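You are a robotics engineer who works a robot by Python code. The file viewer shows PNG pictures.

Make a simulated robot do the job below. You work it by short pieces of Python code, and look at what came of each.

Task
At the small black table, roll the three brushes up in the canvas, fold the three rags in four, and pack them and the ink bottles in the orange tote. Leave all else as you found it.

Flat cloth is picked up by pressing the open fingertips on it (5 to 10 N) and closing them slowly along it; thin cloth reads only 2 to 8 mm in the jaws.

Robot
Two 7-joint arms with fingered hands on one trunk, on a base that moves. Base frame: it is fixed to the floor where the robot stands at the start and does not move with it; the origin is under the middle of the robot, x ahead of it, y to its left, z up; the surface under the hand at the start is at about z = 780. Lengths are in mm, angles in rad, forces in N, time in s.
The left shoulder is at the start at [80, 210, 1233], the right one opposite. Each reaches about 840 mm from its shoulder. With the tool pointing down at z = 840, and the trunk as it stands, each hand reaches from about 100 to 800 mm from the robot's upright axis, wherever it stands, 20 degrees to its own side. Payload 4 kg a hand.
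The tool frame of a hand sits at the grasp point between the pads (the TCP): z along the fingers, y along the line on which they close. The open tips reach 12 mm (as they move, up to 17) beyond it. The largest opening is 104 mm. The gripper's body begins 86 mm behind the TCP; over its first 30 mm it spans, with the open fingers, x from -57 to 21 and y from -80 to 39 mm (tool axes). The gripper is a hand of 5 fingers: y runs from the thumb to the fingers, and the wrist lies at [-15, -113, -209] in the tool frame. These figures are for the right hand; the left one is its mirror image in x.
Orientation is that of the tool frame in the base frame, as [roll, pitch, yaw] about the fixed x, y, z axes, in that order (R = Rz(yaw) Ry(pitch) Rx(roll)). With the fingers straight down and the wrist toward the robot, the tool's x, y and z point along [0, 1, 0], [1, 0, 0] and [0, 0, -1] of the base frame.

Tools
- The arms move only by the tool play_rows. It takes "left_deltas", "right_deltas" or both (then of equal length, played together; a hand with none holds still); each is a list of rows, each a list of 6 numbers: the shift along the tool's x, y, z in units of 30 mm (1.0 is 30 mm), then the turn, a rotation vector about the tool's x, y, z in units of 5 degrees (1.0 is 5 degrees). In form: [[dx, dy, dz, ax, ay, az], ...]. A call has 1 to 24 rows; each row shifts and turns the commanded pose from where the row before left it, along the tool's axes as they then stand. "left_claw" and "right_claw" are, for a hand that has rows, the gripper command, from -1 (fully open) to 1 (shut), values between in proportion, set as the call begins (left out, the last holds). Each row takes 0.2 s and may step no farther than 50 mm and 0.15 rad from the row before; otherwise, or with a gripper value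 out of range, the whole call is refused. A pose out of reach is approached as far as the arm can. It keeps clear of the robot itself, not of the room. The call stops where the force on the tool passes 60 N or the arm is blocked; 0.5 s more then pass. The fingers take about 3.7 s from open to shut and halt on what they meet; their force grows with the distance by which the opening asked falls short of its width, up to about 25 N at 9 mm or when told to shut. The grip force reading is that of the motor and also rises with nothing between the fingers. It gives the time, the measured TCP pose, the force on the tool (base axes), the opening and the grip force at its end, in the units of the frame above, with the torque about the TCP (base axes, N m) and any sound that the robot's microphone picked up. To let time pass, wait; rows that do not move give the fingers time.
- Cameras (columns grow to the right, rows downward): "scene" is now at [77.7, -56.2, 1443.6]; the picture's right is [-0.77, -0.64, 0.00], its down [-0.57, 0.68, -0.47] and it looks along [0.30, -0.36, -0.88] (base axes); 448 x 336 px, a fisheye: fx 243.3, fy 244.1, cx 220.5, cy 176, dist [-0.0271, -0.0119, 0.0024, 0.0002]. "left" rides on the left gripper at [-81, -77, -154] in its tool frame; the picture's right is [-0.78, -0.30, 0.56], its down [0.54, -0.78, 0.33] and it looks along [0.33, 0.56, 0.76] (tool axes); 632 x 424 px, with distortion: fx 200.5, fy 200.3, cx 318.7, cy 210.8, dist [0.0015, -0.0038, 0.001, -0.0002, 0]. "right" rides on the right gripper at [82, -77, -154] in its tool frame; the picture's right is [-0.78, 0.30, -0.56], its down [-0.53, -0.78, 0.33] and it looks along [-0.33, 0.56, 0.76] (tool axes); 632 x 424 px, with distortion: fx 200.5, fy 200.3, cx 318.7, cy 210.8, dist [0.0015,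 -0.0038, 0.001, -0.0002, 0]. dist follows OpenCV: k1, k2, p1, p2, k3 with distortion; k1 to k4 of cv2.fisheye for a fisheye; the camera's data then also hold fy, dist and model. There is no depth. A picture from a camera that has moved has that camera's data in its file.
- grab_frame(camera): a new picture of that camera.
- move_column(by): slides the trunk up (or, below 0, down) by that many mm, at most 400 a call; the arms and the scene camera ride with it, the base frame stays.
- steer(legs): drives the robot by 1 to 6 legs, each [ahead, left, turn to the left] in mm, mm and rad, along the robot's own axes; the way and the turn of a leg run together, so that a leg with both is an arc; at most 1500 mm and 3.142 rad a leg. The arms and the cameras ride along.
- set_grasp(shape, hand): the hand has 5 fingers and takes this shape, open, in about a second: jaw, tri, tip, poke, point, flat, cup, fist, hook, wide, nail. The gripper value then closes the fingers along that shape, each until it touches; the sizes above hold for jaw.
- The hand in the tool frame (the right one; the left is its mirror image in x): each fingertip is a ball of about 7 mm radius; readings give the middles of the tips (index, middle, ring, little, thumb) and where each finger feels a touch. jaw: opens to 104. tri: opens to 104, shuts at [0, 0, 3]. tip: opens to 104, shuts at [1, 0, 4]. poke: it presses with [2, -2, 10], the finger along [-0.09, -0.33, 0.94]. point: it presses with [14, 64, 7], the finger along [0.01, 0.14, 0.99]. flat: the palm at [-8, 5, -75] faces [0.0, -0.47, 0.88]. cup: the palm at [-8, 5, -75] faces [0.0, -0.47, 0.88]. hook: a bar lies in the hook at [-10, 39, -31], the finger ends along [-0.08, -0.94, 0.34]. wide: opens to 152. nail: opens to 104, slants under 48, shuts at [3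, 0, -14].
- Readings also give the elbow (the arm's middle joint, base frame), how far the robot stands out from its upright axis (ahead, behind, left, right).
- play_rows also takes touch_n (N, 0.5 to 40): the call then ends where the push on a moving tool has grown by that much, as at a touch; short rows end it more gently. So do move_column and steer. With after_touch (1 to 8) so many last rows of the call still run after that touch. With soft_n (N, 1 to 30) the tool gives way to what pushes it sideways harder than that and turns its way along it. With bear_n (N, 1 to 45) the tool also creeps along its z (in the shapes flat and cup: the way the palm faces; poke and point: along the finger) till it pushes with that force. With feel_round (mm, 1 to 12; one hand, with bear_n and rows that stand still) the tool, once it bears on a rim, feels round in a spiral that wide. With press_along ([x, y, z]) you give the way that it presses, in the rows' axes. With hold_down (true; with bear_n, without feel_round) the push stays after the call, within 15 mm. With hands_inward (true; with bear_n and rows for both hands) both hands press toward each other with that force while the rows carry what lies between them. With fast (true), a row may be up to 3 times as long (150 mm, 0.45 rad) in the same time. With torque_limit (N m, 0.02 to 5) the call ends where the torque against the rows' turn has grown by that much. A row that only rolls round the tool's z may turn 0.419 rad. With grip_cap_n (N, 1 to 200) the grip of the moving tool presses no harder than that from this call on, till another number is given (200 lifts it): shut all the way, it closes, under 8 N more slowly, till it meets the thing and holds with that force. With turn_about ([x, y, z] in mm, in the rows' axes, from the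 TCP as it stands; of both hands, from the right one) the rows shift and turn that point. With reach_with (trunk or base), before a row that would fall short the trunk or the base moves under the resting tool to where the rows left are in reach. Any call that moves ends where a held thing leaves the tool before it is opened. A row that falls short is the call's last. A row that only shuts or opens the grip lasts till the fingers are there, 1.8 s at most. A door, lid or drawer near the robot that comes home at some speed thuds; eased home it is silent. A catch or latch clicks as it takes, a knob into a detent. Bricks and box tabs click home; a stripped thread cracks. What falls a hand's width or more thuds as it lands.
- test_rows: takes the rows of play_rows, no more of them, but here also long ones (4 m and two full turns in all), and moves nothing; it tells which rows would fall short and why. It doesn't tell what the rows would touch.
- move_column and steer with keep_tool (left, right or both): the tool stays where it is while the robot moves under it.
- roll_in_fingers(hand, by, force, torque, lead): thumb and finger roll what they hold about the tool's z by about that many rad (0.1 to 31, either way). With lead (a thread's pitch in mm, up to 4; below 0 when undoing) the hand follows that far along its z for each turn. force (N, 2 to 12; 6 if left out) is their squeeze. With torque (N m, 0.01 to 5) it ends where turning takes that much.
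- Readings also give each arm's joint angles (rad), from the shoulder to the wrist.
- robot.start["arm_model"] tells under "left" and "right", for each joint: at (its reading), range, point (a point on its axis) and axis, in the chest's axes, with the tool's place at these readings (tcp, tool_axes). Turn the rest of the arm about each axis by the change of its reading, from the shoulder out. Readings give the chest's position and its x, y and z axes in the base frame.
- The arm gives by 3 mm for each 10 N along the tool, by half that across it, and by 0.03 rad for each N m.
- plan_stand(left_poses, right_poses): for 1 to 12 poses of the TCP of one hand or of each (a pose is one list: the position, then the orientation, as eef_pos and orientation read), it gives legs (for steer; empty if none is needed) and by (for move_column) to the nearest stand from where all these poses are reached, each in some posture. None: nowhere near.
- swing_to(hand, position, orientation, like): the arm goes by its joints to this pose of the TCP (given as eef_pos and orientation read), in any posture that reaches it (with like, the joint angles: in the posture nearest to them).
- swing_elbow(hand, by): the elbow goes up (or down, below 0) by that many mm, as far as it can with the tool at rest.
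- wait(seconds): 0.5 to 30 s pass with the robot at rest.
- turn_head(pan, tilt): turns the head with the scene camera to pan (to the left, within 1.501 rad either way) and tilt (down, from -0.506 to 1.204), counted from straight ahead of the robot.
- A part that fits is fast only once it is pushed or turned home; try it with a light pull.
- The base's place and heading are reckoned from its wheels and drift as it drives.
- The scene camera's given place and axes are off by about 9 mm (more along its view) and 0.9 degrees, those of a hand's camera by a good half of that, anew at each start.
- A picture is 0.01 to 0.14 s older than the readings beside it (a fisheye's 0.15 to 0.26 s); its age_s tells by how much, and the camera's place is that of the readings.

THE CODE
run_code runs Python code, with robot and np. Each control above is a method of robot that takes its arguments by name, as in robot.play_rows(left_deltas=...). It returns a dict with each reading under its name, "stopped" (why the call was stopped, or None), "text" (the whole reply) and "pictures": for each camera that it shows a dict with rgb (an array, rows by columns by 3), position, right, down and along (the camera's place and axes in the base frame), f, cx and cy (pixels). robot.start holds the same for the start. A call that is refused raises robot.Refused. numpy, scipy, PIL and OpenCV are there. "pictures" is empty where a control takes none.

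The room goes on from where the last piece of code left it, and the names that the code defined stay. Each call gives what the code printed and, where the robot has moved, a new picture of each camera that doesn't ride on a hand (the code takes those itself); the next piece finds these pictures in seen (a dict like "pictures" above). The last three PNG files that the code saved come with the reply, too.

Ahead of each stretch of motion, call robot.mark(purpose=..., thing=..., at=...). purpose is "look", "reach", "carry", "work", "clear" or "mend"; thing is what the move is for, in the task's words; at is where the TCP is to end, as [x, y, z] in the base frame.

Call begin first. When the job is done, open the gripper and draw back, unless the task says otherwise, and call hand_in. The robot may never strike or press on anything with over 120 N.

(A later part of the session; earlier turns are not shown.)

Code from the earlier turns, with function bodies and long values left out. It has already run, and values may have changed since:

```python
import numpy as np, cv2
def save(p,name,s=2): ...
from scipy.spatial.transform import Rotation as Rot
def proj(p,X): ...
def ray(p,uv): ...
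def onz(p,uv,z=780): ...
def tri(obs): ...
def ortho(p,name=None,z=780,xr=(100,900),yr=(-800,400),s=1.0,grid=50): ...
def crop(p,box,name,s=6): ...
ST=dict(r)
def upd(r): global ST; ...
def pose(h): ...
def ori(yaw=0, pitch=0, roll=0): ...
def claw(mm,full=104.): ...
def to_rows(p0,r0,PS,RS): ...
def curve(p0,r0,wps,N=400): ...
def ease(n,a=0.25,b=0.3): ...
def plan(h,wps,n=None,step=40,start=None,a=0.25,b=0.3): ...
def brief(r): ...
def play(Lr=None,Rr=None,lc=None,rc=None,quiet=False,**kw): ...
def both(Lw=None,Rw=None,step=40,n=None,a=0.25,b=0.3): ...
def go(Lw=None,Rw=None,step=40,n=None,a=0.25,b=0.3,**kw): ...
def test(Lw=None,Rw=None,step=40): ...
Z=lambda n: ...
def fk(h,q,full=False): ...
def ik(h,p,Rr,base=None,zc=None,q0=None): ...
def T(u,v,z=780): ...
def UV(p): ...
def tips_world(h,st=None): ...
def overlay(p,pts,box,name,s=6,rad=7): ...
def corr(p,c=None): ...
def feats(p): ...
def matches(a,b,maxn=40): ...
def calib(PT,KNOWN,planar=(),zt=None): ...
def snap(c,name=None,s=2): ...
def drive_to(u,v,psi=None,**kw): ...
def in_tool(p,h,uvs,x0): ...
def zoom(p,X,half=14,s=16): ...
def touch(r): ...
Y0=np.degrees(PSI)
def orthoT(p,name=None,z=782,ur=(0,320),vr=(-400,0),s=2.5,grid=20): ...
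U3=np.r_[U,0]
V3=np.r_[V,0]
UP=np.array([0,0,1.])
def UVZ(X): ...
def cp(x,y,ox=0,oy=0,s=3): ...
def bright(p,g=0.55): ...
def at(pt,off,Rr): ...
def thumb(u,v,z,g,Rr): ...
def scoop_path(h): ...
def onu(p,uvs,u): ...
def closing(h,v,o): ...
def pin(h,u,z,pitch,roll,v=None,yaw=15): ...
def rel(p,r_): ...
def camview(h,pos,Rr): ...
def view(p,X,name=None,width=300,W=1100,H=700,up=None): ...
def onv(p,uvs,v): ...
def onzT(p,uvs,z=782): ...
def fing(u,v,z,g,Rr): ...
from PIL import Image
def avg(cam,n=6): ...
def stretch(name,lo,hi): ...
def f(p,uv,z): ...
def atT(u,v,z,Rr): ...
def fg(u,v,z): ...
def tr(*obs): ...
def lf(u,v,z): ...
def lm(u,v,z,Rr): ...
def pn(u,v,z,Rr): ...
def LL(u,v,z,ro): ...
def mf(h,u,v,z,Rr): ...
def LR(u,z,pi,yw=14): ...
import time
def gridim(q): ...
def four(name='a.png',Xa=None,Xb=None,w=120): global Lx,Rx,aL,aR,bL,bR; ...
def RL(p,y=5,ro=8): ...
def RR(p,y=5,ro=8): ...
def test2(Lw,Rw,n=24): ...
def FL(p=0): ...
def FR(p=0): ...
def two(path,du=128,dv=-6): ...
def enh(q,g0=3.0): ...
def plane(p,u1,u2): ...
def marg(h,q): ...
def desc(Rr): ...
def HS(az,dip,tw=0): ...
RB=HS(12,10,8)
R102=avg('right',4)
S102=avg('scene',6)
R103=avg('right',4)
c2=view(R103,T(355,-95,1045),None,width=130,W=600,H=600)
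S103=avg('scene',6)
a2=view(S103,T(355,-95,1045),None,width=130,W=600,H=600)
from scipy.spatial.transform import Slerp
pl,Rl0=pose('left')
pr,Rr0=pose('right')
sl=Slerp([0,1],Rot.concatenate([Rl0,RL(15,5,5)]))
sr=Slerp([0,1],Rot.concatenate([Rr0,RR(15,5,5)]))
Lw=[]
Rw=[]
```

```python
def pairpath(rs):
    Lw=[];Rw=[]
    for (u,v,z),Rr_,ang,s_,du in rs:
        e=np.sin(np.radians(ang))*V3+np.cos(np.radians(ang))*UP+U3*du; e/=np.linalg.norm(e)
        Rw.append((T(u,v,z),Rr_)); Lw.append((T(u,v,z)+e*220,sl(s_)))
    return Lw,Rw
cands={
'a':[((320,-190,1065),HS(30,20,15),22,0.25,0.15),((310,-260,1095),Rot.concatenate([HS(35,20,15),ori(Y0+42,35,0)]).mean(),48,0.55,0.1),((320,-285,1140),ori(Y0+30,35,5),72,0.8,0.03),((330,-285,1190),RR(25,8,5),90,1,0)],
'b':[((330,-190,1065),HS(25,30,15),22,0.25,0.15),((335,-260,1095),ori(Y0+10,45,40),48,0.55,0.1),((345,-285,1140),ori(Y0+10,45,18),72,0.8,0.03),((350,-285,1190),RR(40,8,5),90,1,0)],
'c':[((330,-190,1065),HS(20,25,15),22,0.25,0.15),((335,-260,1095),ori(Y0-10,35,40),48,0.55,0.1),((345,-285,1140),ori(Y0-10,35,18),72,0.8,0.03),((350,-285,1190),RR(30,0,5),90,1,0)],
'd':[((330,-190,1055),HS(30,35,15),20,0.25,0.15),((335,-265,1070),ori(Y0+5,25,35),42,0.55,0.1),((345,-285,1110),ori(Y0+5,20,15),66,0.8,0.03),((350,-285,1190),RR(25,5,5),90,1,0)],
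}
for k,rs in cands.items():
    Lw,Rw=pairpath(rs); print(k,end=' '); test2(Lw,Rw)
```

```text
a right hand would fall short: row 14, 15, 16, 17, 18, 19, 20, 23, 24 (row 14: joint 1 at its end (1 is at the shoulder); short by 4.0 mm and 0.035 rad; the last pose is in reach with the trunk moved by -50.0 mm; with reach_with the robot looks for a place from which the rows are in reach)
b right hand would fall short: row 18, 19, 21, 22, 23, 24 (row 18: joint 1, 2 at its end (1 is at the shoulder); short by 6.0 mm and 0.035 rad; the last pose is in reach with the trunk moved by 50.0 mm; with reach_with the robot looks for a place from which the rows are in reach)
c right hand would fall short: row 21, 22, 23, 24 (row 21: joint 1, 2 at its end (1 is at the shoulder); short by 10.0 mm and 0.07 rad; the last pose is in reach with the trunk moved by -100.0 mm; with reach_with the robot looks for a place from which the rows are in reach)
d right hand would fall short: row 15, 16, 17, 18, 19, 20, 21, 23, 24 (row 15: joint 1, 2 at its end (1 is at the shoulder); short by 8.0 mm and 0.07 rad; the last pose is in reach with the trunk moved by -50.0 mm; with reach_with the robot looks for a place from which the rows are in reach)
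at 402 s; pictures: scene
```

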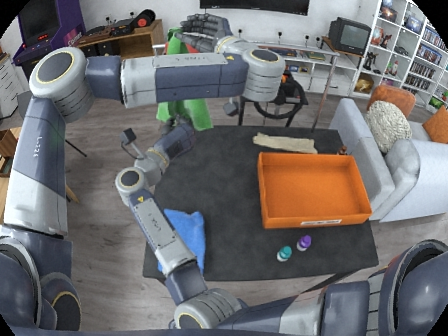

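```python
Rmid=Rot.concatenate([HS(35,20,15),ori(Y0+42,35,0)]).mean()
cands={
'e':[((300,-175,1062),HS(24,15,12),20,0.25,0.2),((262,-245,1078),HS(35,20,15),40,0.5,0.2),((255,-300,1090),Rmid,55,0.7,0.2),((260,-320,1110),ori(Y0+42,35,0),70,0.85,0.1),((310,-290,1190),RR(25,8,5),90,1,0)],
'f':[((300,-175,1062),HS(24,15,12),20,0.25,0.2),((262,-260,1078),HS(40,20,15),40,0.5,0.2),((255,-340,1090),Rmid,55,0.7,0.2),((260,-380,1110),ori(Y0+30,35,10),70,0.85,0.1),((310,-300,1190),RR(25,8,5),90,1,0)],
'g':[((300,-175,1062),HS(30,15,12),20,0.25,0.2),((262,-260,1078),HS(55,20,15),40,0.5,0.2),((255,-310,1090),HS(65,25,45),55,0.7,0.2),((270,-320,1120),ori(Y0+42,35,15),70,0.85,0.1),((310,-300,1190),RR(25,8,5),90,1,0)],
}
for k,rs in cands.items():
    Lw,Rw=pairpath(rs); print(k,end=' '); test2(Lw,Rw)
Lw,Rw=pairpath(cands['e'][:2]); test2(Lw,Rw)
q=np.array(ST['right_joint angles'])
for w in Rw:
    e,q,el=ik('right',w[0],w[1],q0=q); print(e,q,np.round(UVZ(el)))
```

```text
e every row is in reach
f every row is in reach
g every row is in reach
every row is in reach
0.0 [ 1.36 -0.65 -1.84  1.68 -1.73 -0.67  2.29] [-209. -256.  990.]
0.0 [ 1.06 -0.27 -1.58  2.11 -0.89 -0.75  1.66] [-208. -366.  943.]
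at 402 s; pictures: scene
```

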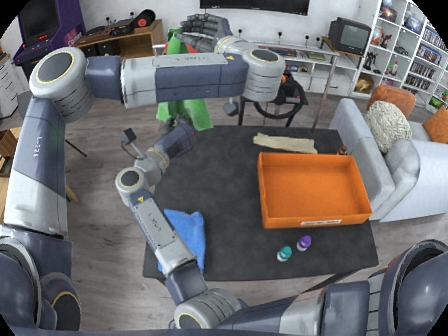

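```python
rs=[((300,-175,1062),HS(24,15,12),20,0.25,0.2),((262,-245,1078),HS(35,20,15),40,0.5,0.2),((257,-297,1098),Rmid,55,0.7,0.2),((268,-312,1135),ori(Y0+36,33,2),72,0.85,0.1),((310,-285,1200),RR(20,6,5),90,1,0)]
Lw,Rw=pairpath(rs)
Lr,Rr_=both(Lw,Rw,n=24,a=0.15,b=0.2)
print(max(np.linalg.norm(x[3:]) for x in Rr_)*5*np.pi/180, max(np.linalg.norm(x[3:]) for x in Lr)*5*np.pi/180)
t=robot.test_rows(left_deltas=Lr,right_deltas=Rr_); print(t['text'].split('\n')[0])
# distance between the pinches along the rows
pl,Ra=pose('left'); pr,Rb=pose('right'); ds=[]
for x,y in zip(Lr,Rr_):
    pl=pl+Ra.apply(np.array(x[:3])*30); Ra=Ra*Rot.from_rotvec(np.radians(np.array(x[3:])*5))
    pr=pr+Rb.apply(np.array(y[:3])*30); Rb=Rb*Rot.from_rotvec(np.radians(np.array(y[3:])*5)); ds.append(round(np.linalg.norm(pl-pr)))
print(ds)
```

```text
0.12401735605971963 0.08730640952585937
every row is in reach
[226, 224, 223, 228, 240, 251, 252, 252, 251, 249, 246, 243, 238, 231, 224, 218, 214, 213, 212, 212, 214, 216, 218, 220]
at 402 s; pictures: scene
```

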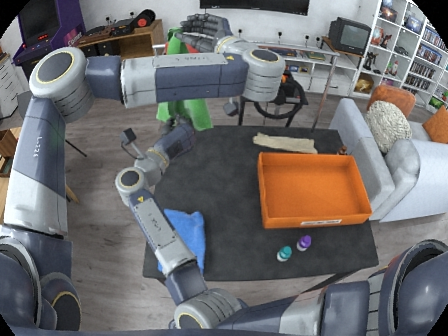

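```python
def poses_of(h,rows):
    p,Ra=pose(h); out=[]
    for x in rows:
        p=p+Ra.apply(np.array(x[:3])*30); Ra=Ra*Rot.from_rotvec(np.radians(np.array(x[3:])*5)); out.append((p,Ra))
    return out
def rows_of(h,poses):
    p,Ra=pose(h); out=[]
    for q,Rq in poses:
        out.append([float(x) for x in np.r_[Ra.inv().apply(q-p)/30,np.degrees((Ra.inv()*Rq).as_rotvec())/5]]); p,Ra=q,Rq
    return out
PR=poses_of('right',Rr_); PL=poses_of('left',Lr)
from scipy.ndimage import gaussian_filter1d
newL=[]
for i,((p,_),(q,Rq)) in enumerate(zip(PR,PL)):
    e=q-p; d=np.linalg.norm(e); dd=np.interp(i,[0,3,23],[226,220,222]); newL.append((p+e/d*dd,Rq))
Lr2=rows_of('left',newL)
print([tuple(np.round(UVZ(p)).astype(int).tolist()) for p,_ in newL])
t=robot.test_rows(left_deltas=Lr2,right_deltas=Rr_); print(t['text'].split('\n')[0])
if 'every row is in reach' in t['text']:
    robot.mark(purpose='work',thing='green rag',at=[float(x) for x in PR[-1][0]])
    r=play(Lr2,Rr_)
    for h in ('left','right'): print(np.round(ST[h+'_fingertips'],1))
    time.sleep(1.0)
    S104=avg('scene',6); L104=avg('left',4); R104=avg('right',4)
    X=T(310,-175,1030)
    a=view(S104,X,'b.png',width=450,W=900,H=800)
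    Image.fromarray(np.hstack([L104['rgb'],R104['rgb']])).save('a.png')
```

```text
[(376, -130, 1275), (372, -124, 1274), (367, -118, 1272), (358, -112, 1264), (347, -114, 1252), (336, -119, 1243), (330, -121, 1240), (322, -123, 1238), (315, -125, 1236), (308, -125, 1233), (302, -125, 1231), (300, -124, 1229), (300, -124, 1227), (300, -123, 1226), (301, -121, 1225), (300, -117, 1222), (297, -111, 1217), (293, -103, 1209), (290, -94, 1205), (292, -85, 1203), (297, -77, 1202), (302, -71, 1200), (307, -66, 1200), (310, -63, 1200)]
every row is in reach
t=407.8 stopped=None
 left [690.5, 50.9, 1200.4] [2.882, 0.088, 1.383] F[-0.1, 0.1, 0.6] gap 0.0 gf 13.9 q[0.712, 1.473, -0.918, 1.824, 0.949, -1.574, 0.806] el[463.0, 340.0, 1191.0]
 right [668.0, -169.6, 1199.9] [2.794, -0.095, 1.574] F[-1.9, -1.6, -1.7] gap 0.0 gf 13.8 q[0.365, 1.304, -0.798, 1.857, 0.565, -1.744, 0.824] el[440.0, -402.0, 1140.0]
  # left joints allow a turn about the tool's z of: [2.443, -1.222]
  # right joints allow a turn about the tool's z of: [1.222, -2.793]
 base [131.7, -45.9, -0.096] chest z 1232.4
[[ -6.1   4.7   4.8]
 [ 10.7   6.2   4.9]
 [ 26.9  -0.3   1.2]
 [ 40.8   0.4 -11.9]
 [  0.9  -8.7   4.7]]
[[  2.4   1.5   3. ]
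 [-10.5   0.7   4.9]
 [-27.1  -0.4   0.7]
 [-42.9   2.4 -11.8]
 [ -3.2 -10.1   4.1]]
at 409 s; pictures: scene, b.png, a.png
```

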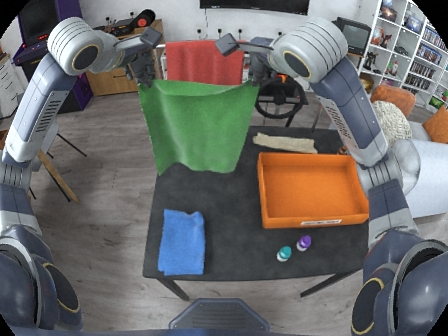

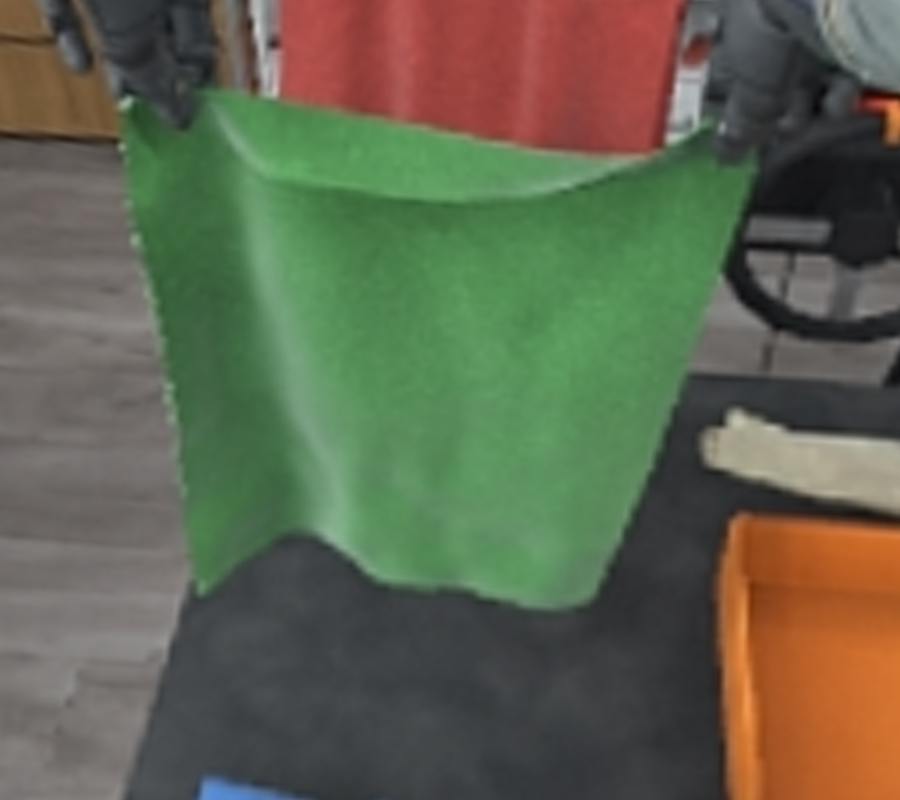

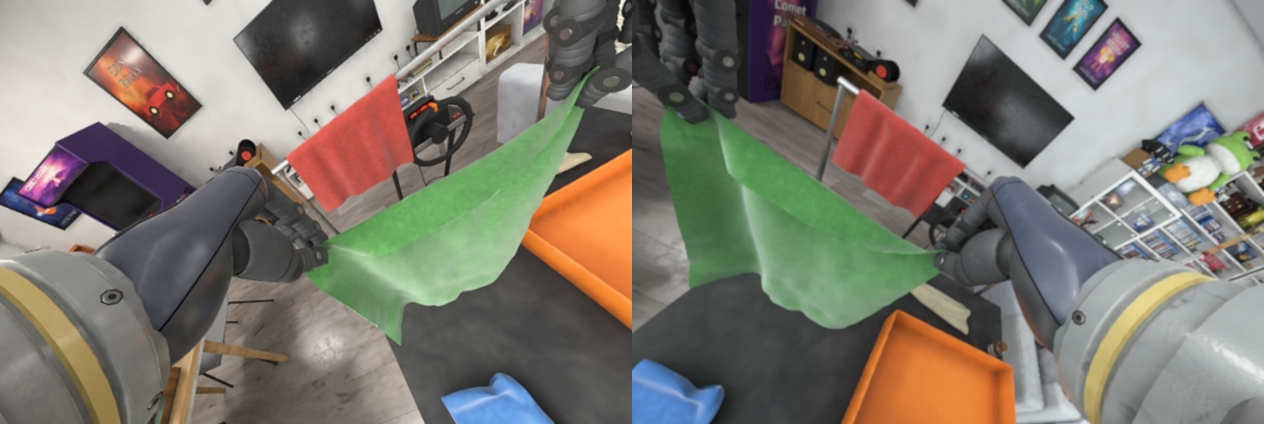

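```python
print('BL',tr((a,(200,597)),(L104,(400,344)),(R104,(60,287))), tr((L104,(400,344)),(R104,(60,287))))
b=view(L104,T(310,-175,900),None,width=420,W=700,H=600,up=U3); c=view(R104,T(310,-175,900),None,width=420,W=700,H=600,up=U3)
b2=view(L104,pose('right')[0],None,width=140,W=700,H=450); c2=view(R104,pose('left')[0],None,width=140,W=700,H=450)
Image.fromarray(np.vstack([np.hstack([gridim(b),gridim(c)]),np.hstack([gridim(b2),gridim(c2)])])).save('a.png')
for h in ('left','right'): print(np.round(UVZ(pose(h)[0]),1))
```

```text
BL (array([285.8, -32.4, 875. ]), ([1.9, 1.8, 2.7],)) (array([288.9, -28.1, 858.5]), ([1.1, 1.1],))
[ 309.7  -63.4 1200.4]
[ 309.4 -285.  1199.9]
at 409 s; pictures: a.png
```

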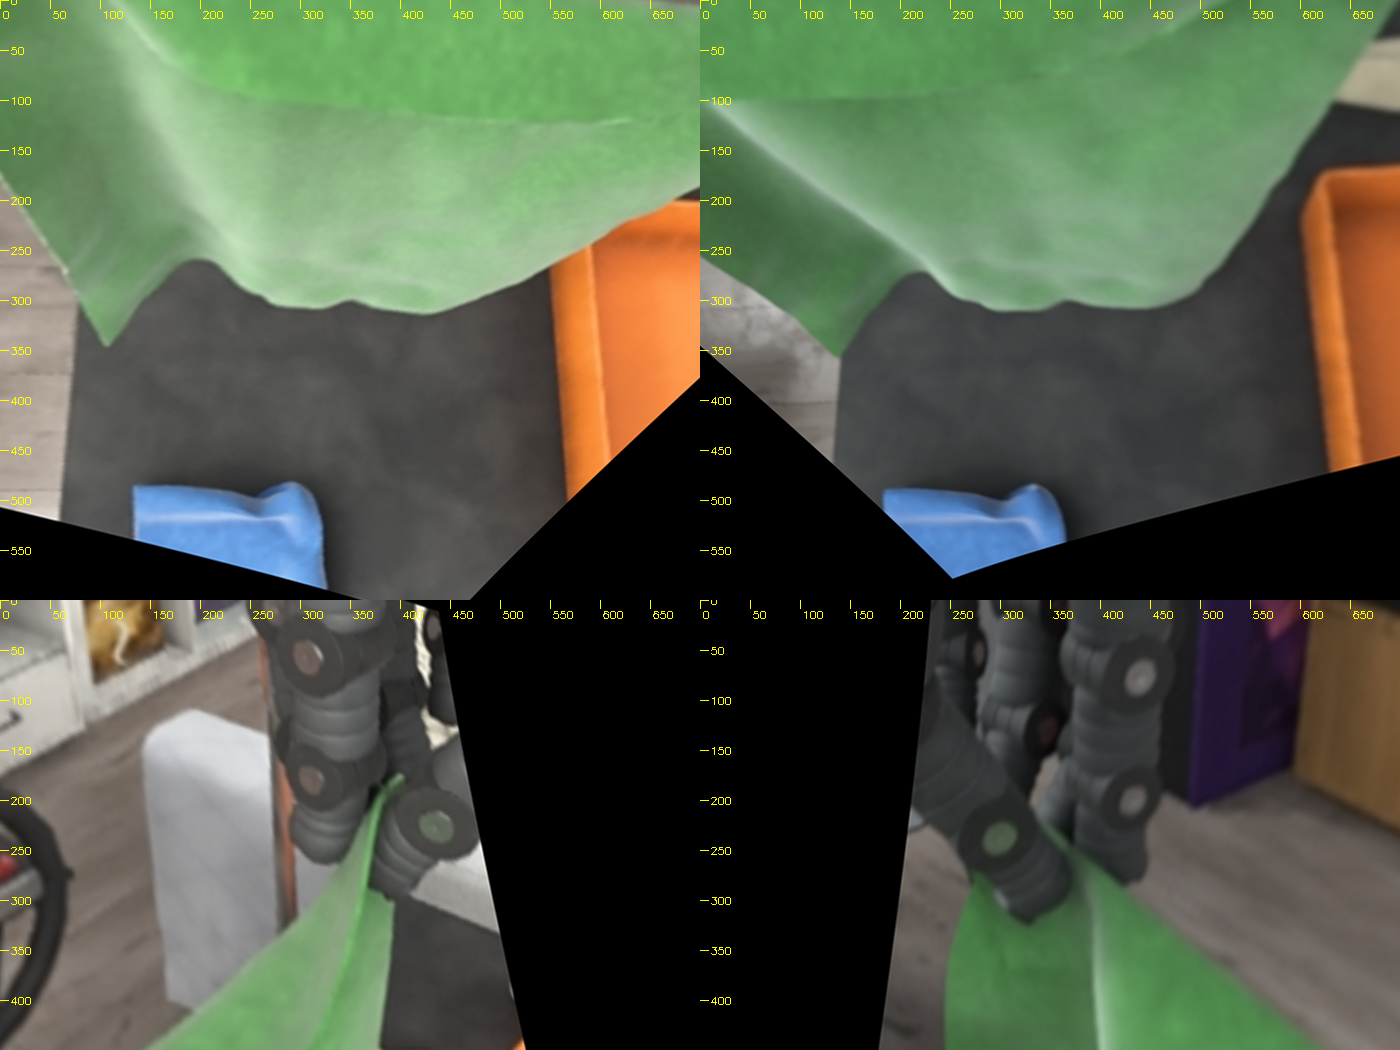

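```python
def gp(path,dz=-22,du=0,vl=-51,vr=-272):
    Lw=[(T(u+du,vl,z+dz),RL(p,5,3)) for u,z,p in path]; Rw=[(T(u,vr,z),RR(p,5,-2)) for u,z,p in path]; return Lw,Rw
path=[(235,1195,15),(192,1166,12),(232,1136,12),(325,1055,12),(420,968,15)]
Lw,Rw=gp(path)
Lr,Rr_=both(Lw,Rw,n=24,a=0.15,b=0.2)
def dists(Lr,Rr_): return [round(np.linalg.norm(p[0]-q[0])) for p,q in zip(poses_of('left',Lr),poses_of('right',Rr_))]
print(dists(Lr,Rr_))
def tie(Lr,Rr_,off):
    # left follows right with an offset that blends from the present one to off
    o0=pose('left')[0]-pose('right')[0]; PR=poses_of('right',Rr_); PL=poses_of('left',Lr); n=len(PR)
    out=[]
    for i in range(n):
        s_=min(1,(i+1)/max(1,n//4)); out.append((PR[i][0]+o0*(1-s_)+off*s_,PL[i][1]))
    return rows_of('left',out)
Lr=tie(Lr,Rr_,221*V3-22*UP); print(dists(Lr,Rr_))
t=robot.test_rows(left_deltas=Lr,right_deltas=Rr_); print(t['text'].split('\n')[0])
if 'every row is in reach' in t['text']:
    robot.mark(purpose='work',thing='green rag',at=[float(x) for x in Rw[-1][0]])
    r=play(Lr,Rr_)
    S105=avg('scene',6); L105=avg('left',4); R105=avg('right',4)
    orthoT(S105,'c.png',z=783,ur=(160,520),vr=(-380,20),s=2.2,grid=20)
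    i1=orthoT(L105,None,z=783,ur=(180,500),vr=(-340,20),s=1.9,grid=20); i2=orthoT(R105,None,z=783,ur=(180,500),vr=(-340,20),s=1.9,grid=20)
    Image.fromarray(np.hstack([i1,i2])).save('b.png')
```

```text
[221, 221, 221, 221, 222, 222, 222, 222, 222, 222, 222, 222, 222, 222, 222, 222, 222, 222, 222, 222, 222, 222, 222, 222]
[222, 222, 222, 222, 222, 222, 222, 222, 222, 222, 222, 222, 222, 222, 222, 222, 222, 222, 222, 222, 222, 222, 222, 222]
every row is in reach
t=414.6 stopped=None
 left [801.4, 53.2, 945.5] [2.883, 0.047, 1.384] F[-0.5, 1.4, -0.5] gap 0.0 gf 13.9 q[0.689, 1.023, -1.33, 1.415, 0.496, -0.906, 0.696] el[428.0, 313.0, 1072.0]
 right [780.3, -169.3, 967.2] [2.885, 0.042, 1.556] F[-2.0, 0.3, -0.8] gap 0.0 gf 14.1 q[0.394, 1.248, -1.499, 1.36, 0.45, -1.065, 1.07] el[432.0, -414.0, 1136.0]
  # left joints allow a turn about the tool's z of: [1.92, -2.269]
  # right joints allow a turn about the tool's z of: [1.745, -1.92]
 base [131.7, -45.9, -0.096] chest z 1232.8
at 415 s; pictures: scene, c.png, b.png
```

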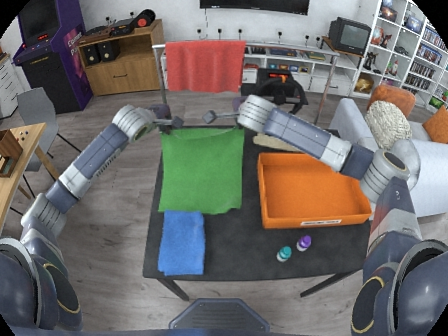

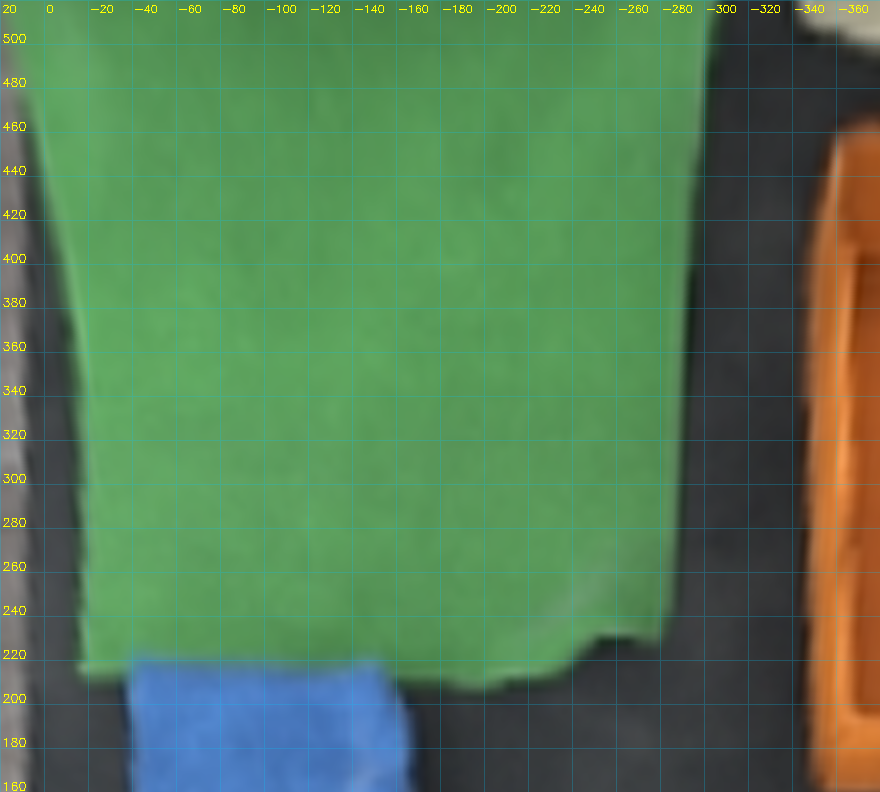

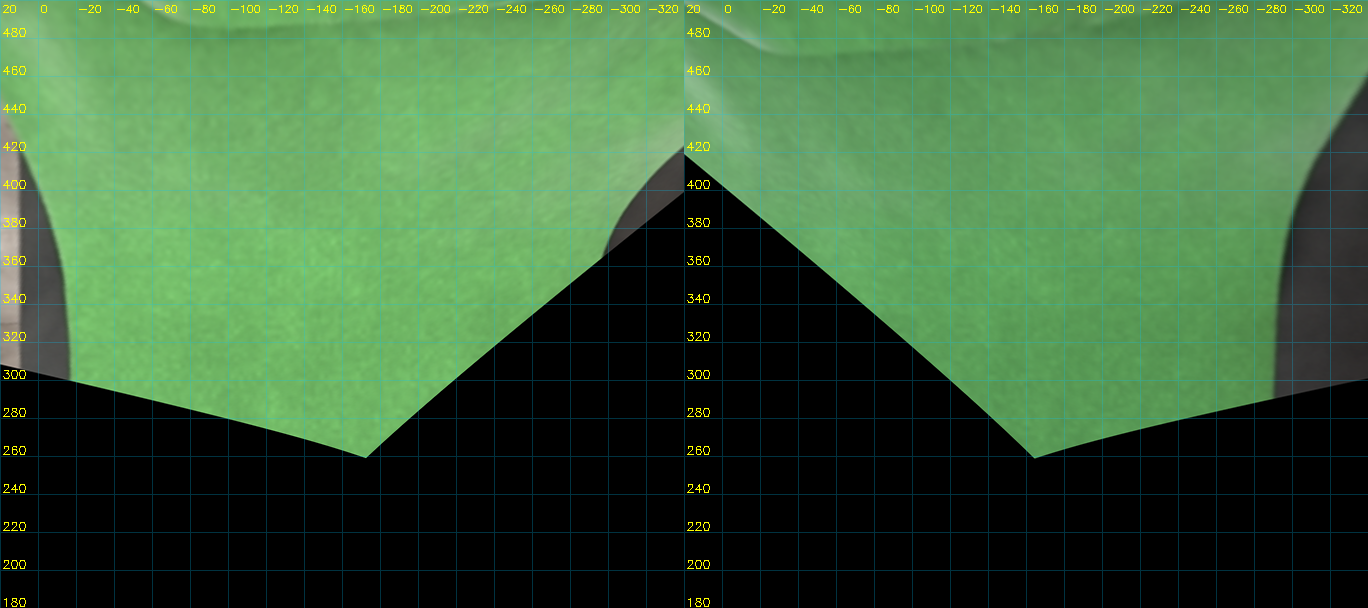

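```python
S105=avg('scene',20)
a=view(S105,T(235,-160,783),None,width=320,W=1280,H=500)
e=enh(a,2.0)
Image.fromarray(np.vstack([a['rgb'],e['rgb']])).save('b.png')
```

```text
at 415 s; pictures: b.png
```

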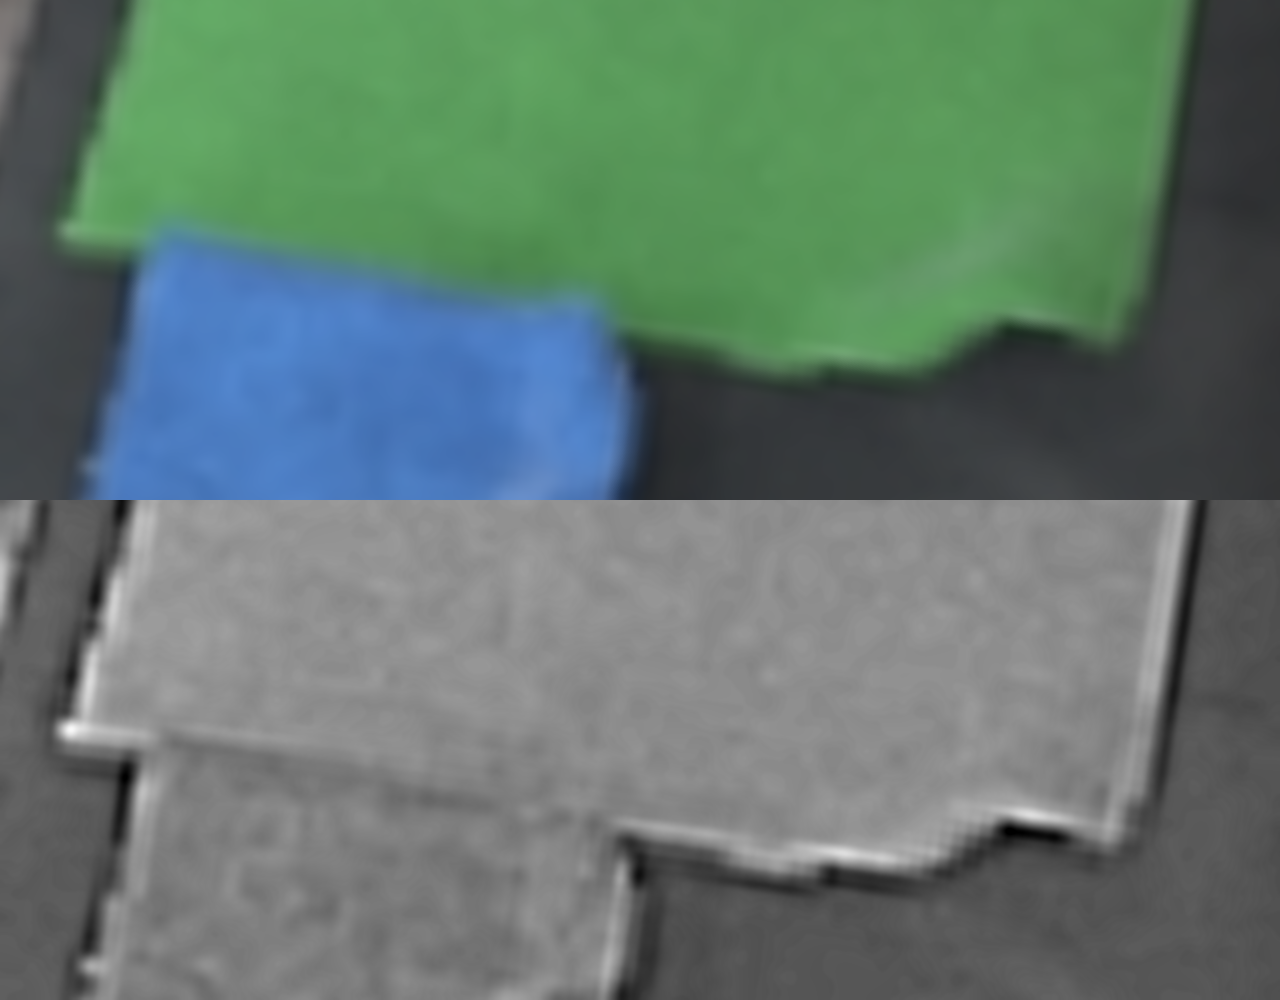

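```python
Lw,Rw=gp([(503,966,20)])
robot.mark(purpose='work',thing='green rag',at=[float(x) for x in Rw[-1][0]])
r=go(Lw,Rw,n=7)
S106=avg('scene',12); L106=avg('left',3); R106=avg('right',3)
orthoT(S106,'c.png',z=783,ur=(160,420),vr=(-380,20),s=2.6,grid=20);
```

```text
t=416.5 stopped=None
 left [884.1, 43.0, 944.4] [2.788, 0.057, 1.384] F[-1.5, 0.6, -0.5] gap 0.0 gf 13.7 q[0.497, 1.101, -1.267, 1.049, 0.531, -0.66, 0.654] el[466.0, 276.0, 1090.0]
 right [861.8, -176.5, 967.3] [2.791, 0.036, 1.554] F[-1.4, 0.1, -1.8] gap 0.0 gf 14.0 q[0.255, 1.262, -1.442, 1.009, 0.424, -0.824, 1.004] el[452.0, -379.0, 1138.0]
  # left joints allow a turn about the tool's z of: [0.349, -1.571]
  # right joints allow a turn about the tool's z of: [1.222, -0.524]
 base [131.7, -45.9, -0.096] chest z 1231.5
at 417 s; pictures: scene, c.png
```

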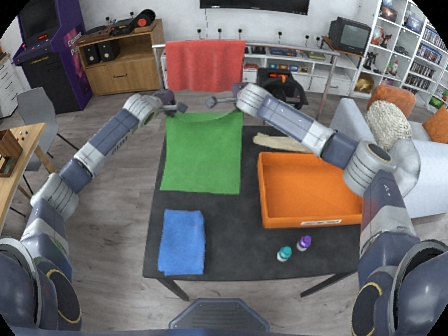

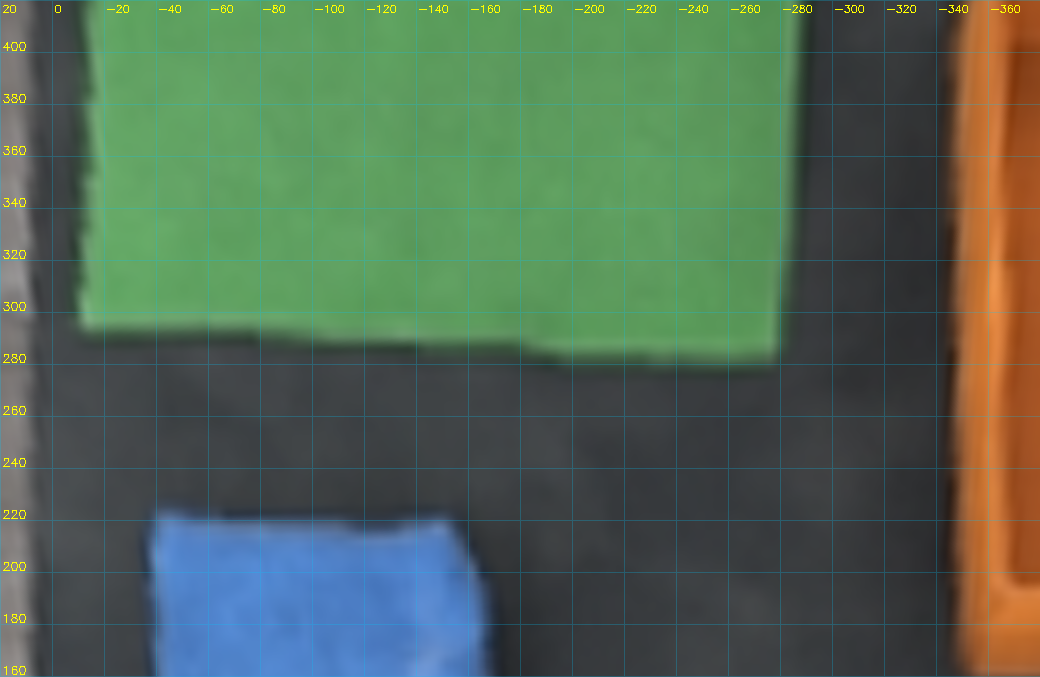

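```python
def sync(Lw,Rw,n,a=0.2,b=0.25):
    # both hands on one clock: same spline parameter for both
    from scipy.interpolate import PchipInterpolator
    P={h:[pose(h)]+[(np.array(p,float),R_) for p,R_ in w] for h,w in (('left',Lw),('right',Rw))}
    seg=[max(max(np.linalg.norm(P[h][i+1][0]-P[h][i][0]),(P[h][i][1].inv()*P[h][i+1][1]).magnitude()*200) for h in P) for i in range(len(Lw))]
    s=np.r_[0,np.cumsum(seg)]; s/=s[-1]
    tt=(np.arange(n*20)+0.5)/(n*20); v=np.minimum(1,np.minimum(tt/a,(1-tt)/b)); v=0.15+0.85*v; cs=np.cumsum(v); cs/=cs[-1]; ss=np.minimum(cs[19::20],1)
    out=[]
    for h in ('left','right'):
        pp=PchipInterpolator(s,np.array([x[0] for x in P[h]]))(ss); rr=Slerp(s,Rot.concatenate([x[1] for x in P[h]]))(ss)
        out.append(rows_of(h,[(pp[i],rr[i]) for i in range(n)]))
    return out
def run(Lw,Rw,n,purpose,thing,a=0.2,b=0.25,**kw):
    Lr,Rr_=sync(Lw,Rw,n,a,b)
    if n<=24:
        t=robot.test_rows(left_deltas=Lr,right_deltas=Rr_)
        if 'every row is in reach' not in t['text']: print(t['text'].split('\n')[0]); return None
    robot.mark(purpose=purpose,thing=thing,at=[float(x) for x in Rw[-1][0]])
    return play(Lr,Rr_,**kw)
Rw=[(T(430,-268,950),RR(20,5,-2)),(T(378,-264,908),RR(22,5,-2)),(T(332,-262,858),RR(24,5,-2)),(T(305,-261,824),RR(25,5,-2))]
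Lw=[(T(440,-44,926),RL(20,5,3)),(T(398,-39,888),RL(22,5,3)),(T(362,-36,847),RL(24,5,3)),(T(343,-35,821),RL(25,5,3))]
print(dists(*sync(Lw,Rw,16)))
r=run(Lw,Rw,16,'work','green rag')
S107=avg('scene',8); L107=avg('left',3); R107=avg('right',3)
orthoT(S107,'c.png',z=785,ur=(220,520),vr=(-340,20),s=2.6,grid=20)
Image.fromarray(np.hstack([L107['rgb'],R107['rgb']])).save('a.png')
i1=orthoT(L107,None,z=783,ur=(240,520),vr=(-340,20),s=1.9,grid=20); i2=orthoT(R107,None,z=783,ur=(240,520),vr=(-340,20),s=1.9,grid=20)
Image.fromarray(np.hstack([i1,i2])).save('b.png')
```

```text
[222, 223, 224, 225, 225, 226, 226, 227, 227, 227, 228, 228, 229, 229, 229, 229]
t=420.3 stopped=None
 left [725.4, 75.7, 821.0] [2.713, 0.052, 1.383] F[2.1, 1.7, 0.1] gap 0.0 gf 13.8 q[1.145, 0.483, -1.588, 1.501, -0.054, -0.503, 0.679] el[282.0, 286.0, 968.0]
 right [665.7, -146.0, 823.1] [2.7, 0.033, 1.56] F[0.8, 0.4, 0.7] gap 0.0 gf 13.5 q[0.632, 0.754, -1.873, 1.539, -0.408, -1.026, 1.517] el[335.0, -417.0, 1018.0]
  # left joints allow a turn about the tool's z of: [5.585, -2.967]
  # right joints allow a turn about the tool's z of: [2.443, -5.934]
 base [131.7, -45.9, -0.096] chest z 1232.9
at 420 s; pictures: scene, c.png, a.png, b.png
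```

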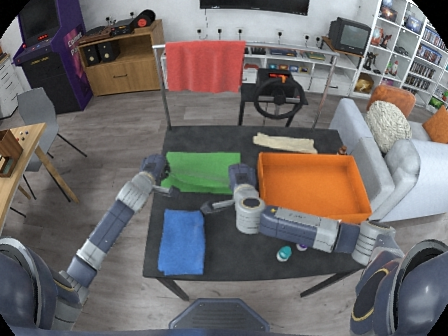

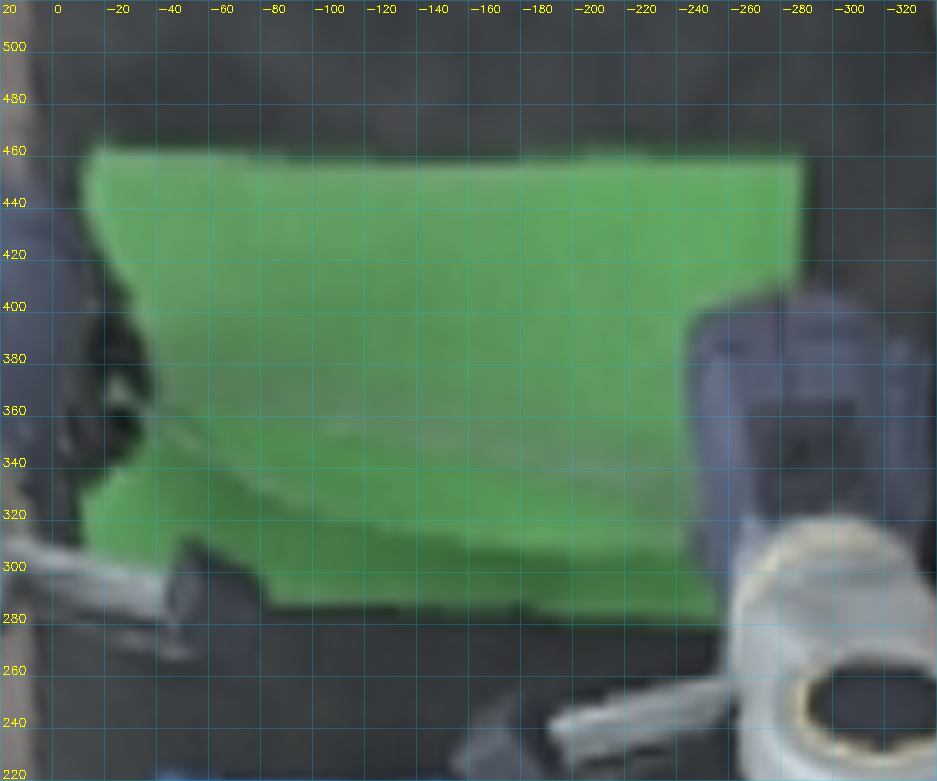

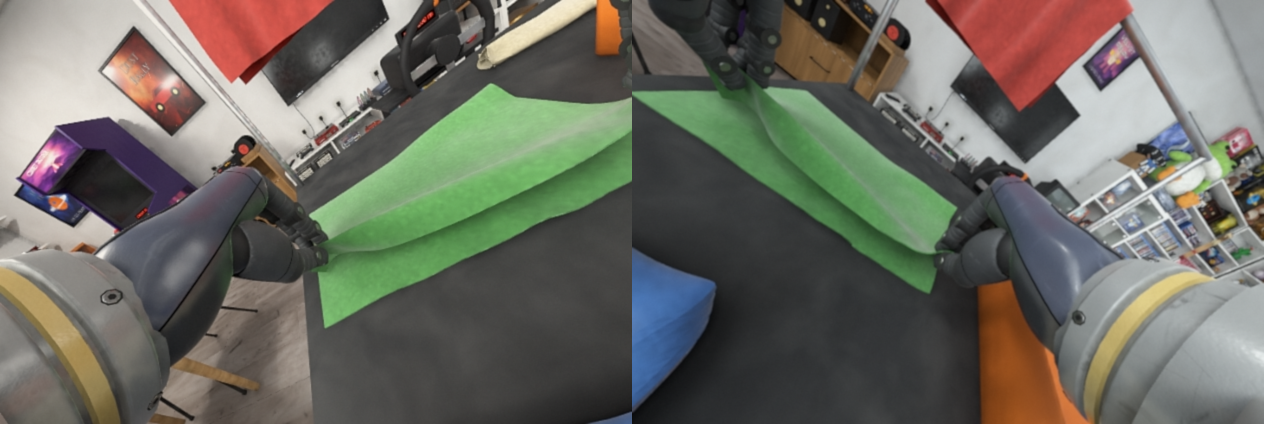

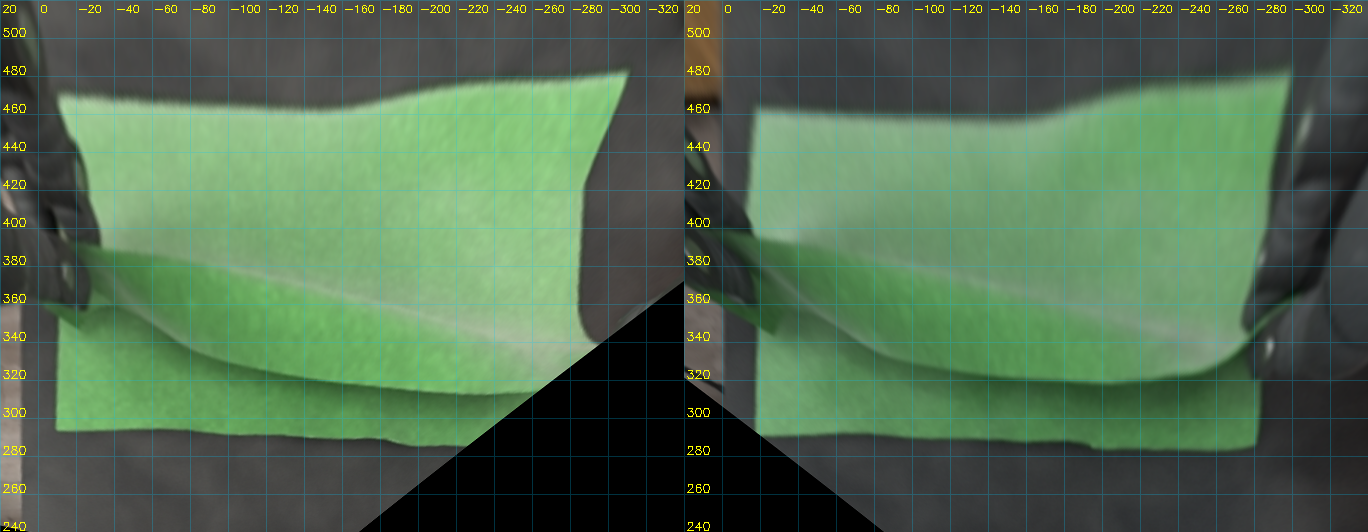

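```python
Rw=[(T(296,-261,812),RR(25,5,-2)),(T(295,-261,798),RR(25,5,-2))]
Lw=[(T(332,-34,812),RL(22,5,3)),(T(330,-34,798),RL(18,5,3))]
r=run(Lw,Rw,5,'work','green rag',quiet=True)
Rw=[(T(290,-261,806),RR(25,5,-2))]; Lw=[(T(330,-34,803),RL(14,5,3))]
r=run(Lw,Rw,6,'clear','green rag',lc=claw(46),rc=claw(40))
S108=avg('scene',8); L108=avg('left',3); R108=avg('right',3)
b=view(L108,T(325,-45,790),None,width=170,W=700,H=520); c=view(R108,T(295,-255,790),None,width=170,W=700,H=520)
i1=orthoT(L108,None,z=785,ur=(240,514),vr=(-348.4,20),s=1.9,grid=20); i2=orthoT(R108,None,z=785,ur=(240,514),vr=(-348.4,20),s=1.9,grid=20)
Image.fromarray(np.hstack([b['rgb'],c['rgb']])).save('a.png'); Image.fromarray(np.hstack([i1,i2])).save('b.png')
```

```text
t=423.4 stopped=None
 left [713.3, 78.3, 802.6] [2.893, 0.052, 1.386] F[0.6, 0.5, -1.9] gap 47.7 gf 0.0 q[1.047, 0.62, -1.604, 1.484, 0.155, -0.67, 0.677] el[314.0, 309.0, 989.0]
 right [650.4, -143.3, 806.2] [2.707, 0.035, 1.556] F[-0.1, -0.9, -1.6] gap 41.3 gf 0.0 q[0.651, 0.717, -1.92, 1.531, -0.457, -1.04, 1.555] el[327.0, -414.0, 1011.0]
  # left joints allow a turn about the tool's z of: [0.698, -2.967]
  # right joints allow a turn about the tool's z of: [2.443, -5.934]
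 base [131.7, -45.9, -0.096] chest z 1232.3
at 423 s; pictures: scene, a.png, b.png
```

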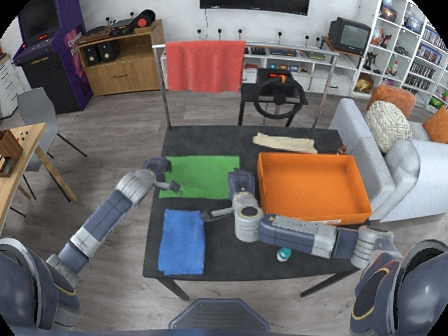

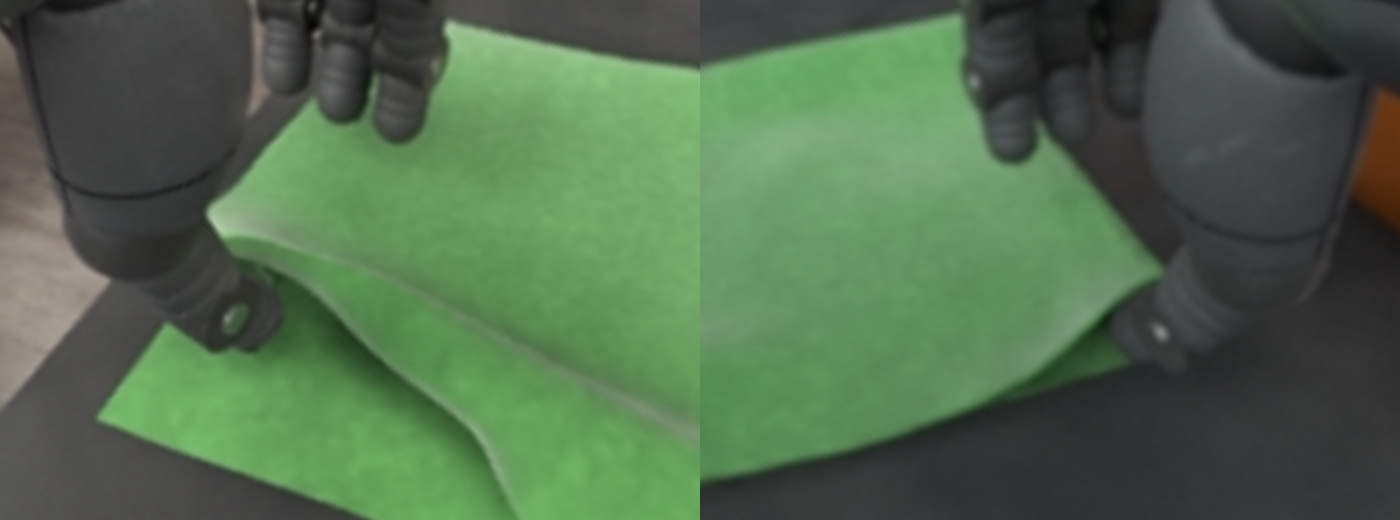

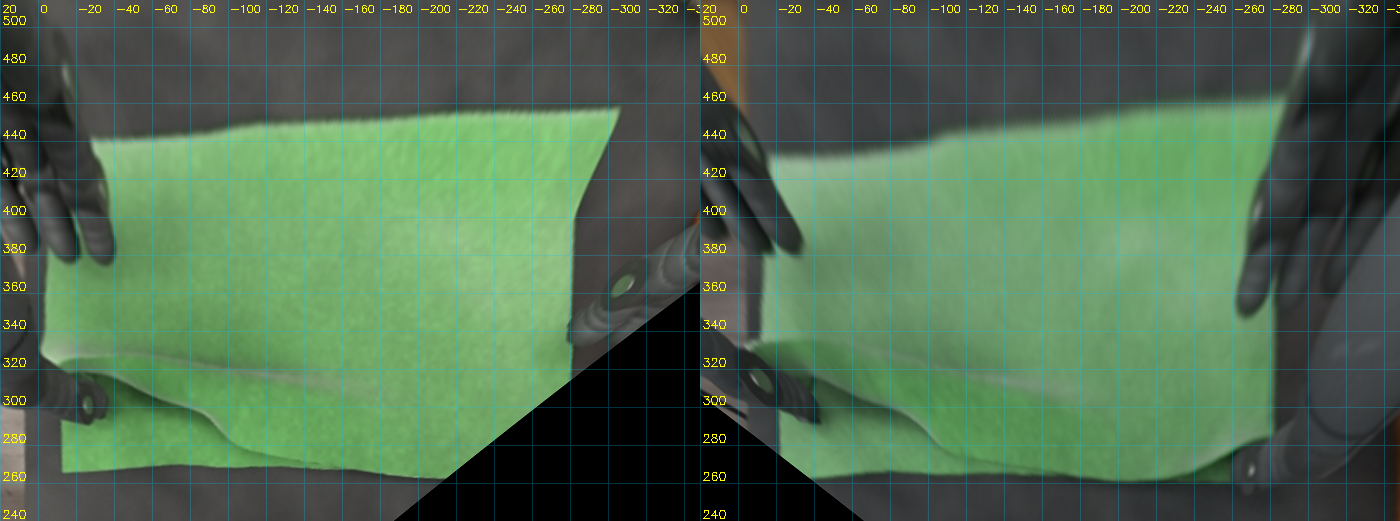

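```python
L108=avg('left',10); R108=avg('right',10)
b=view(L108,T(312,-40,792),None,width=100,W=700,H=560); c=view(R108,T(312,-40,792),None,width=100,W=700,H=560)
Image.fromarray(np.vstack([np.hstack([gridim(b),gridim(c)]),np.hstack([gridim(enh(b,1.5)),gridim(enh(c,1.5))])])).save('a.png')
for h in ('left','right'): print(np.round([UVZ(t) for t in tips_world(h)],1))
print(np.round(UVZ(L108['position'])),np.round(UVZ(R108['position'])))
```

```text
[[358.5 -41.6 807.1]
 [360.2 -25.3 806.3]
 [361.8  -8.4 809.3]
 [360.9   6.9 820.2]
 [298.5 -31.5 791.6]]
[[ 315.5 -251.9  813.7]
 [ 316.3 -268.9  814.1]
 [ 316.3 -286.3  818.8]
 [ 315.6 -300.7  831.7]
 [ 263.9 -264.1  790.8]]
[213. -97. 934.] [ 146. -190.  918.]
at 423 s; pictures: a.png
```

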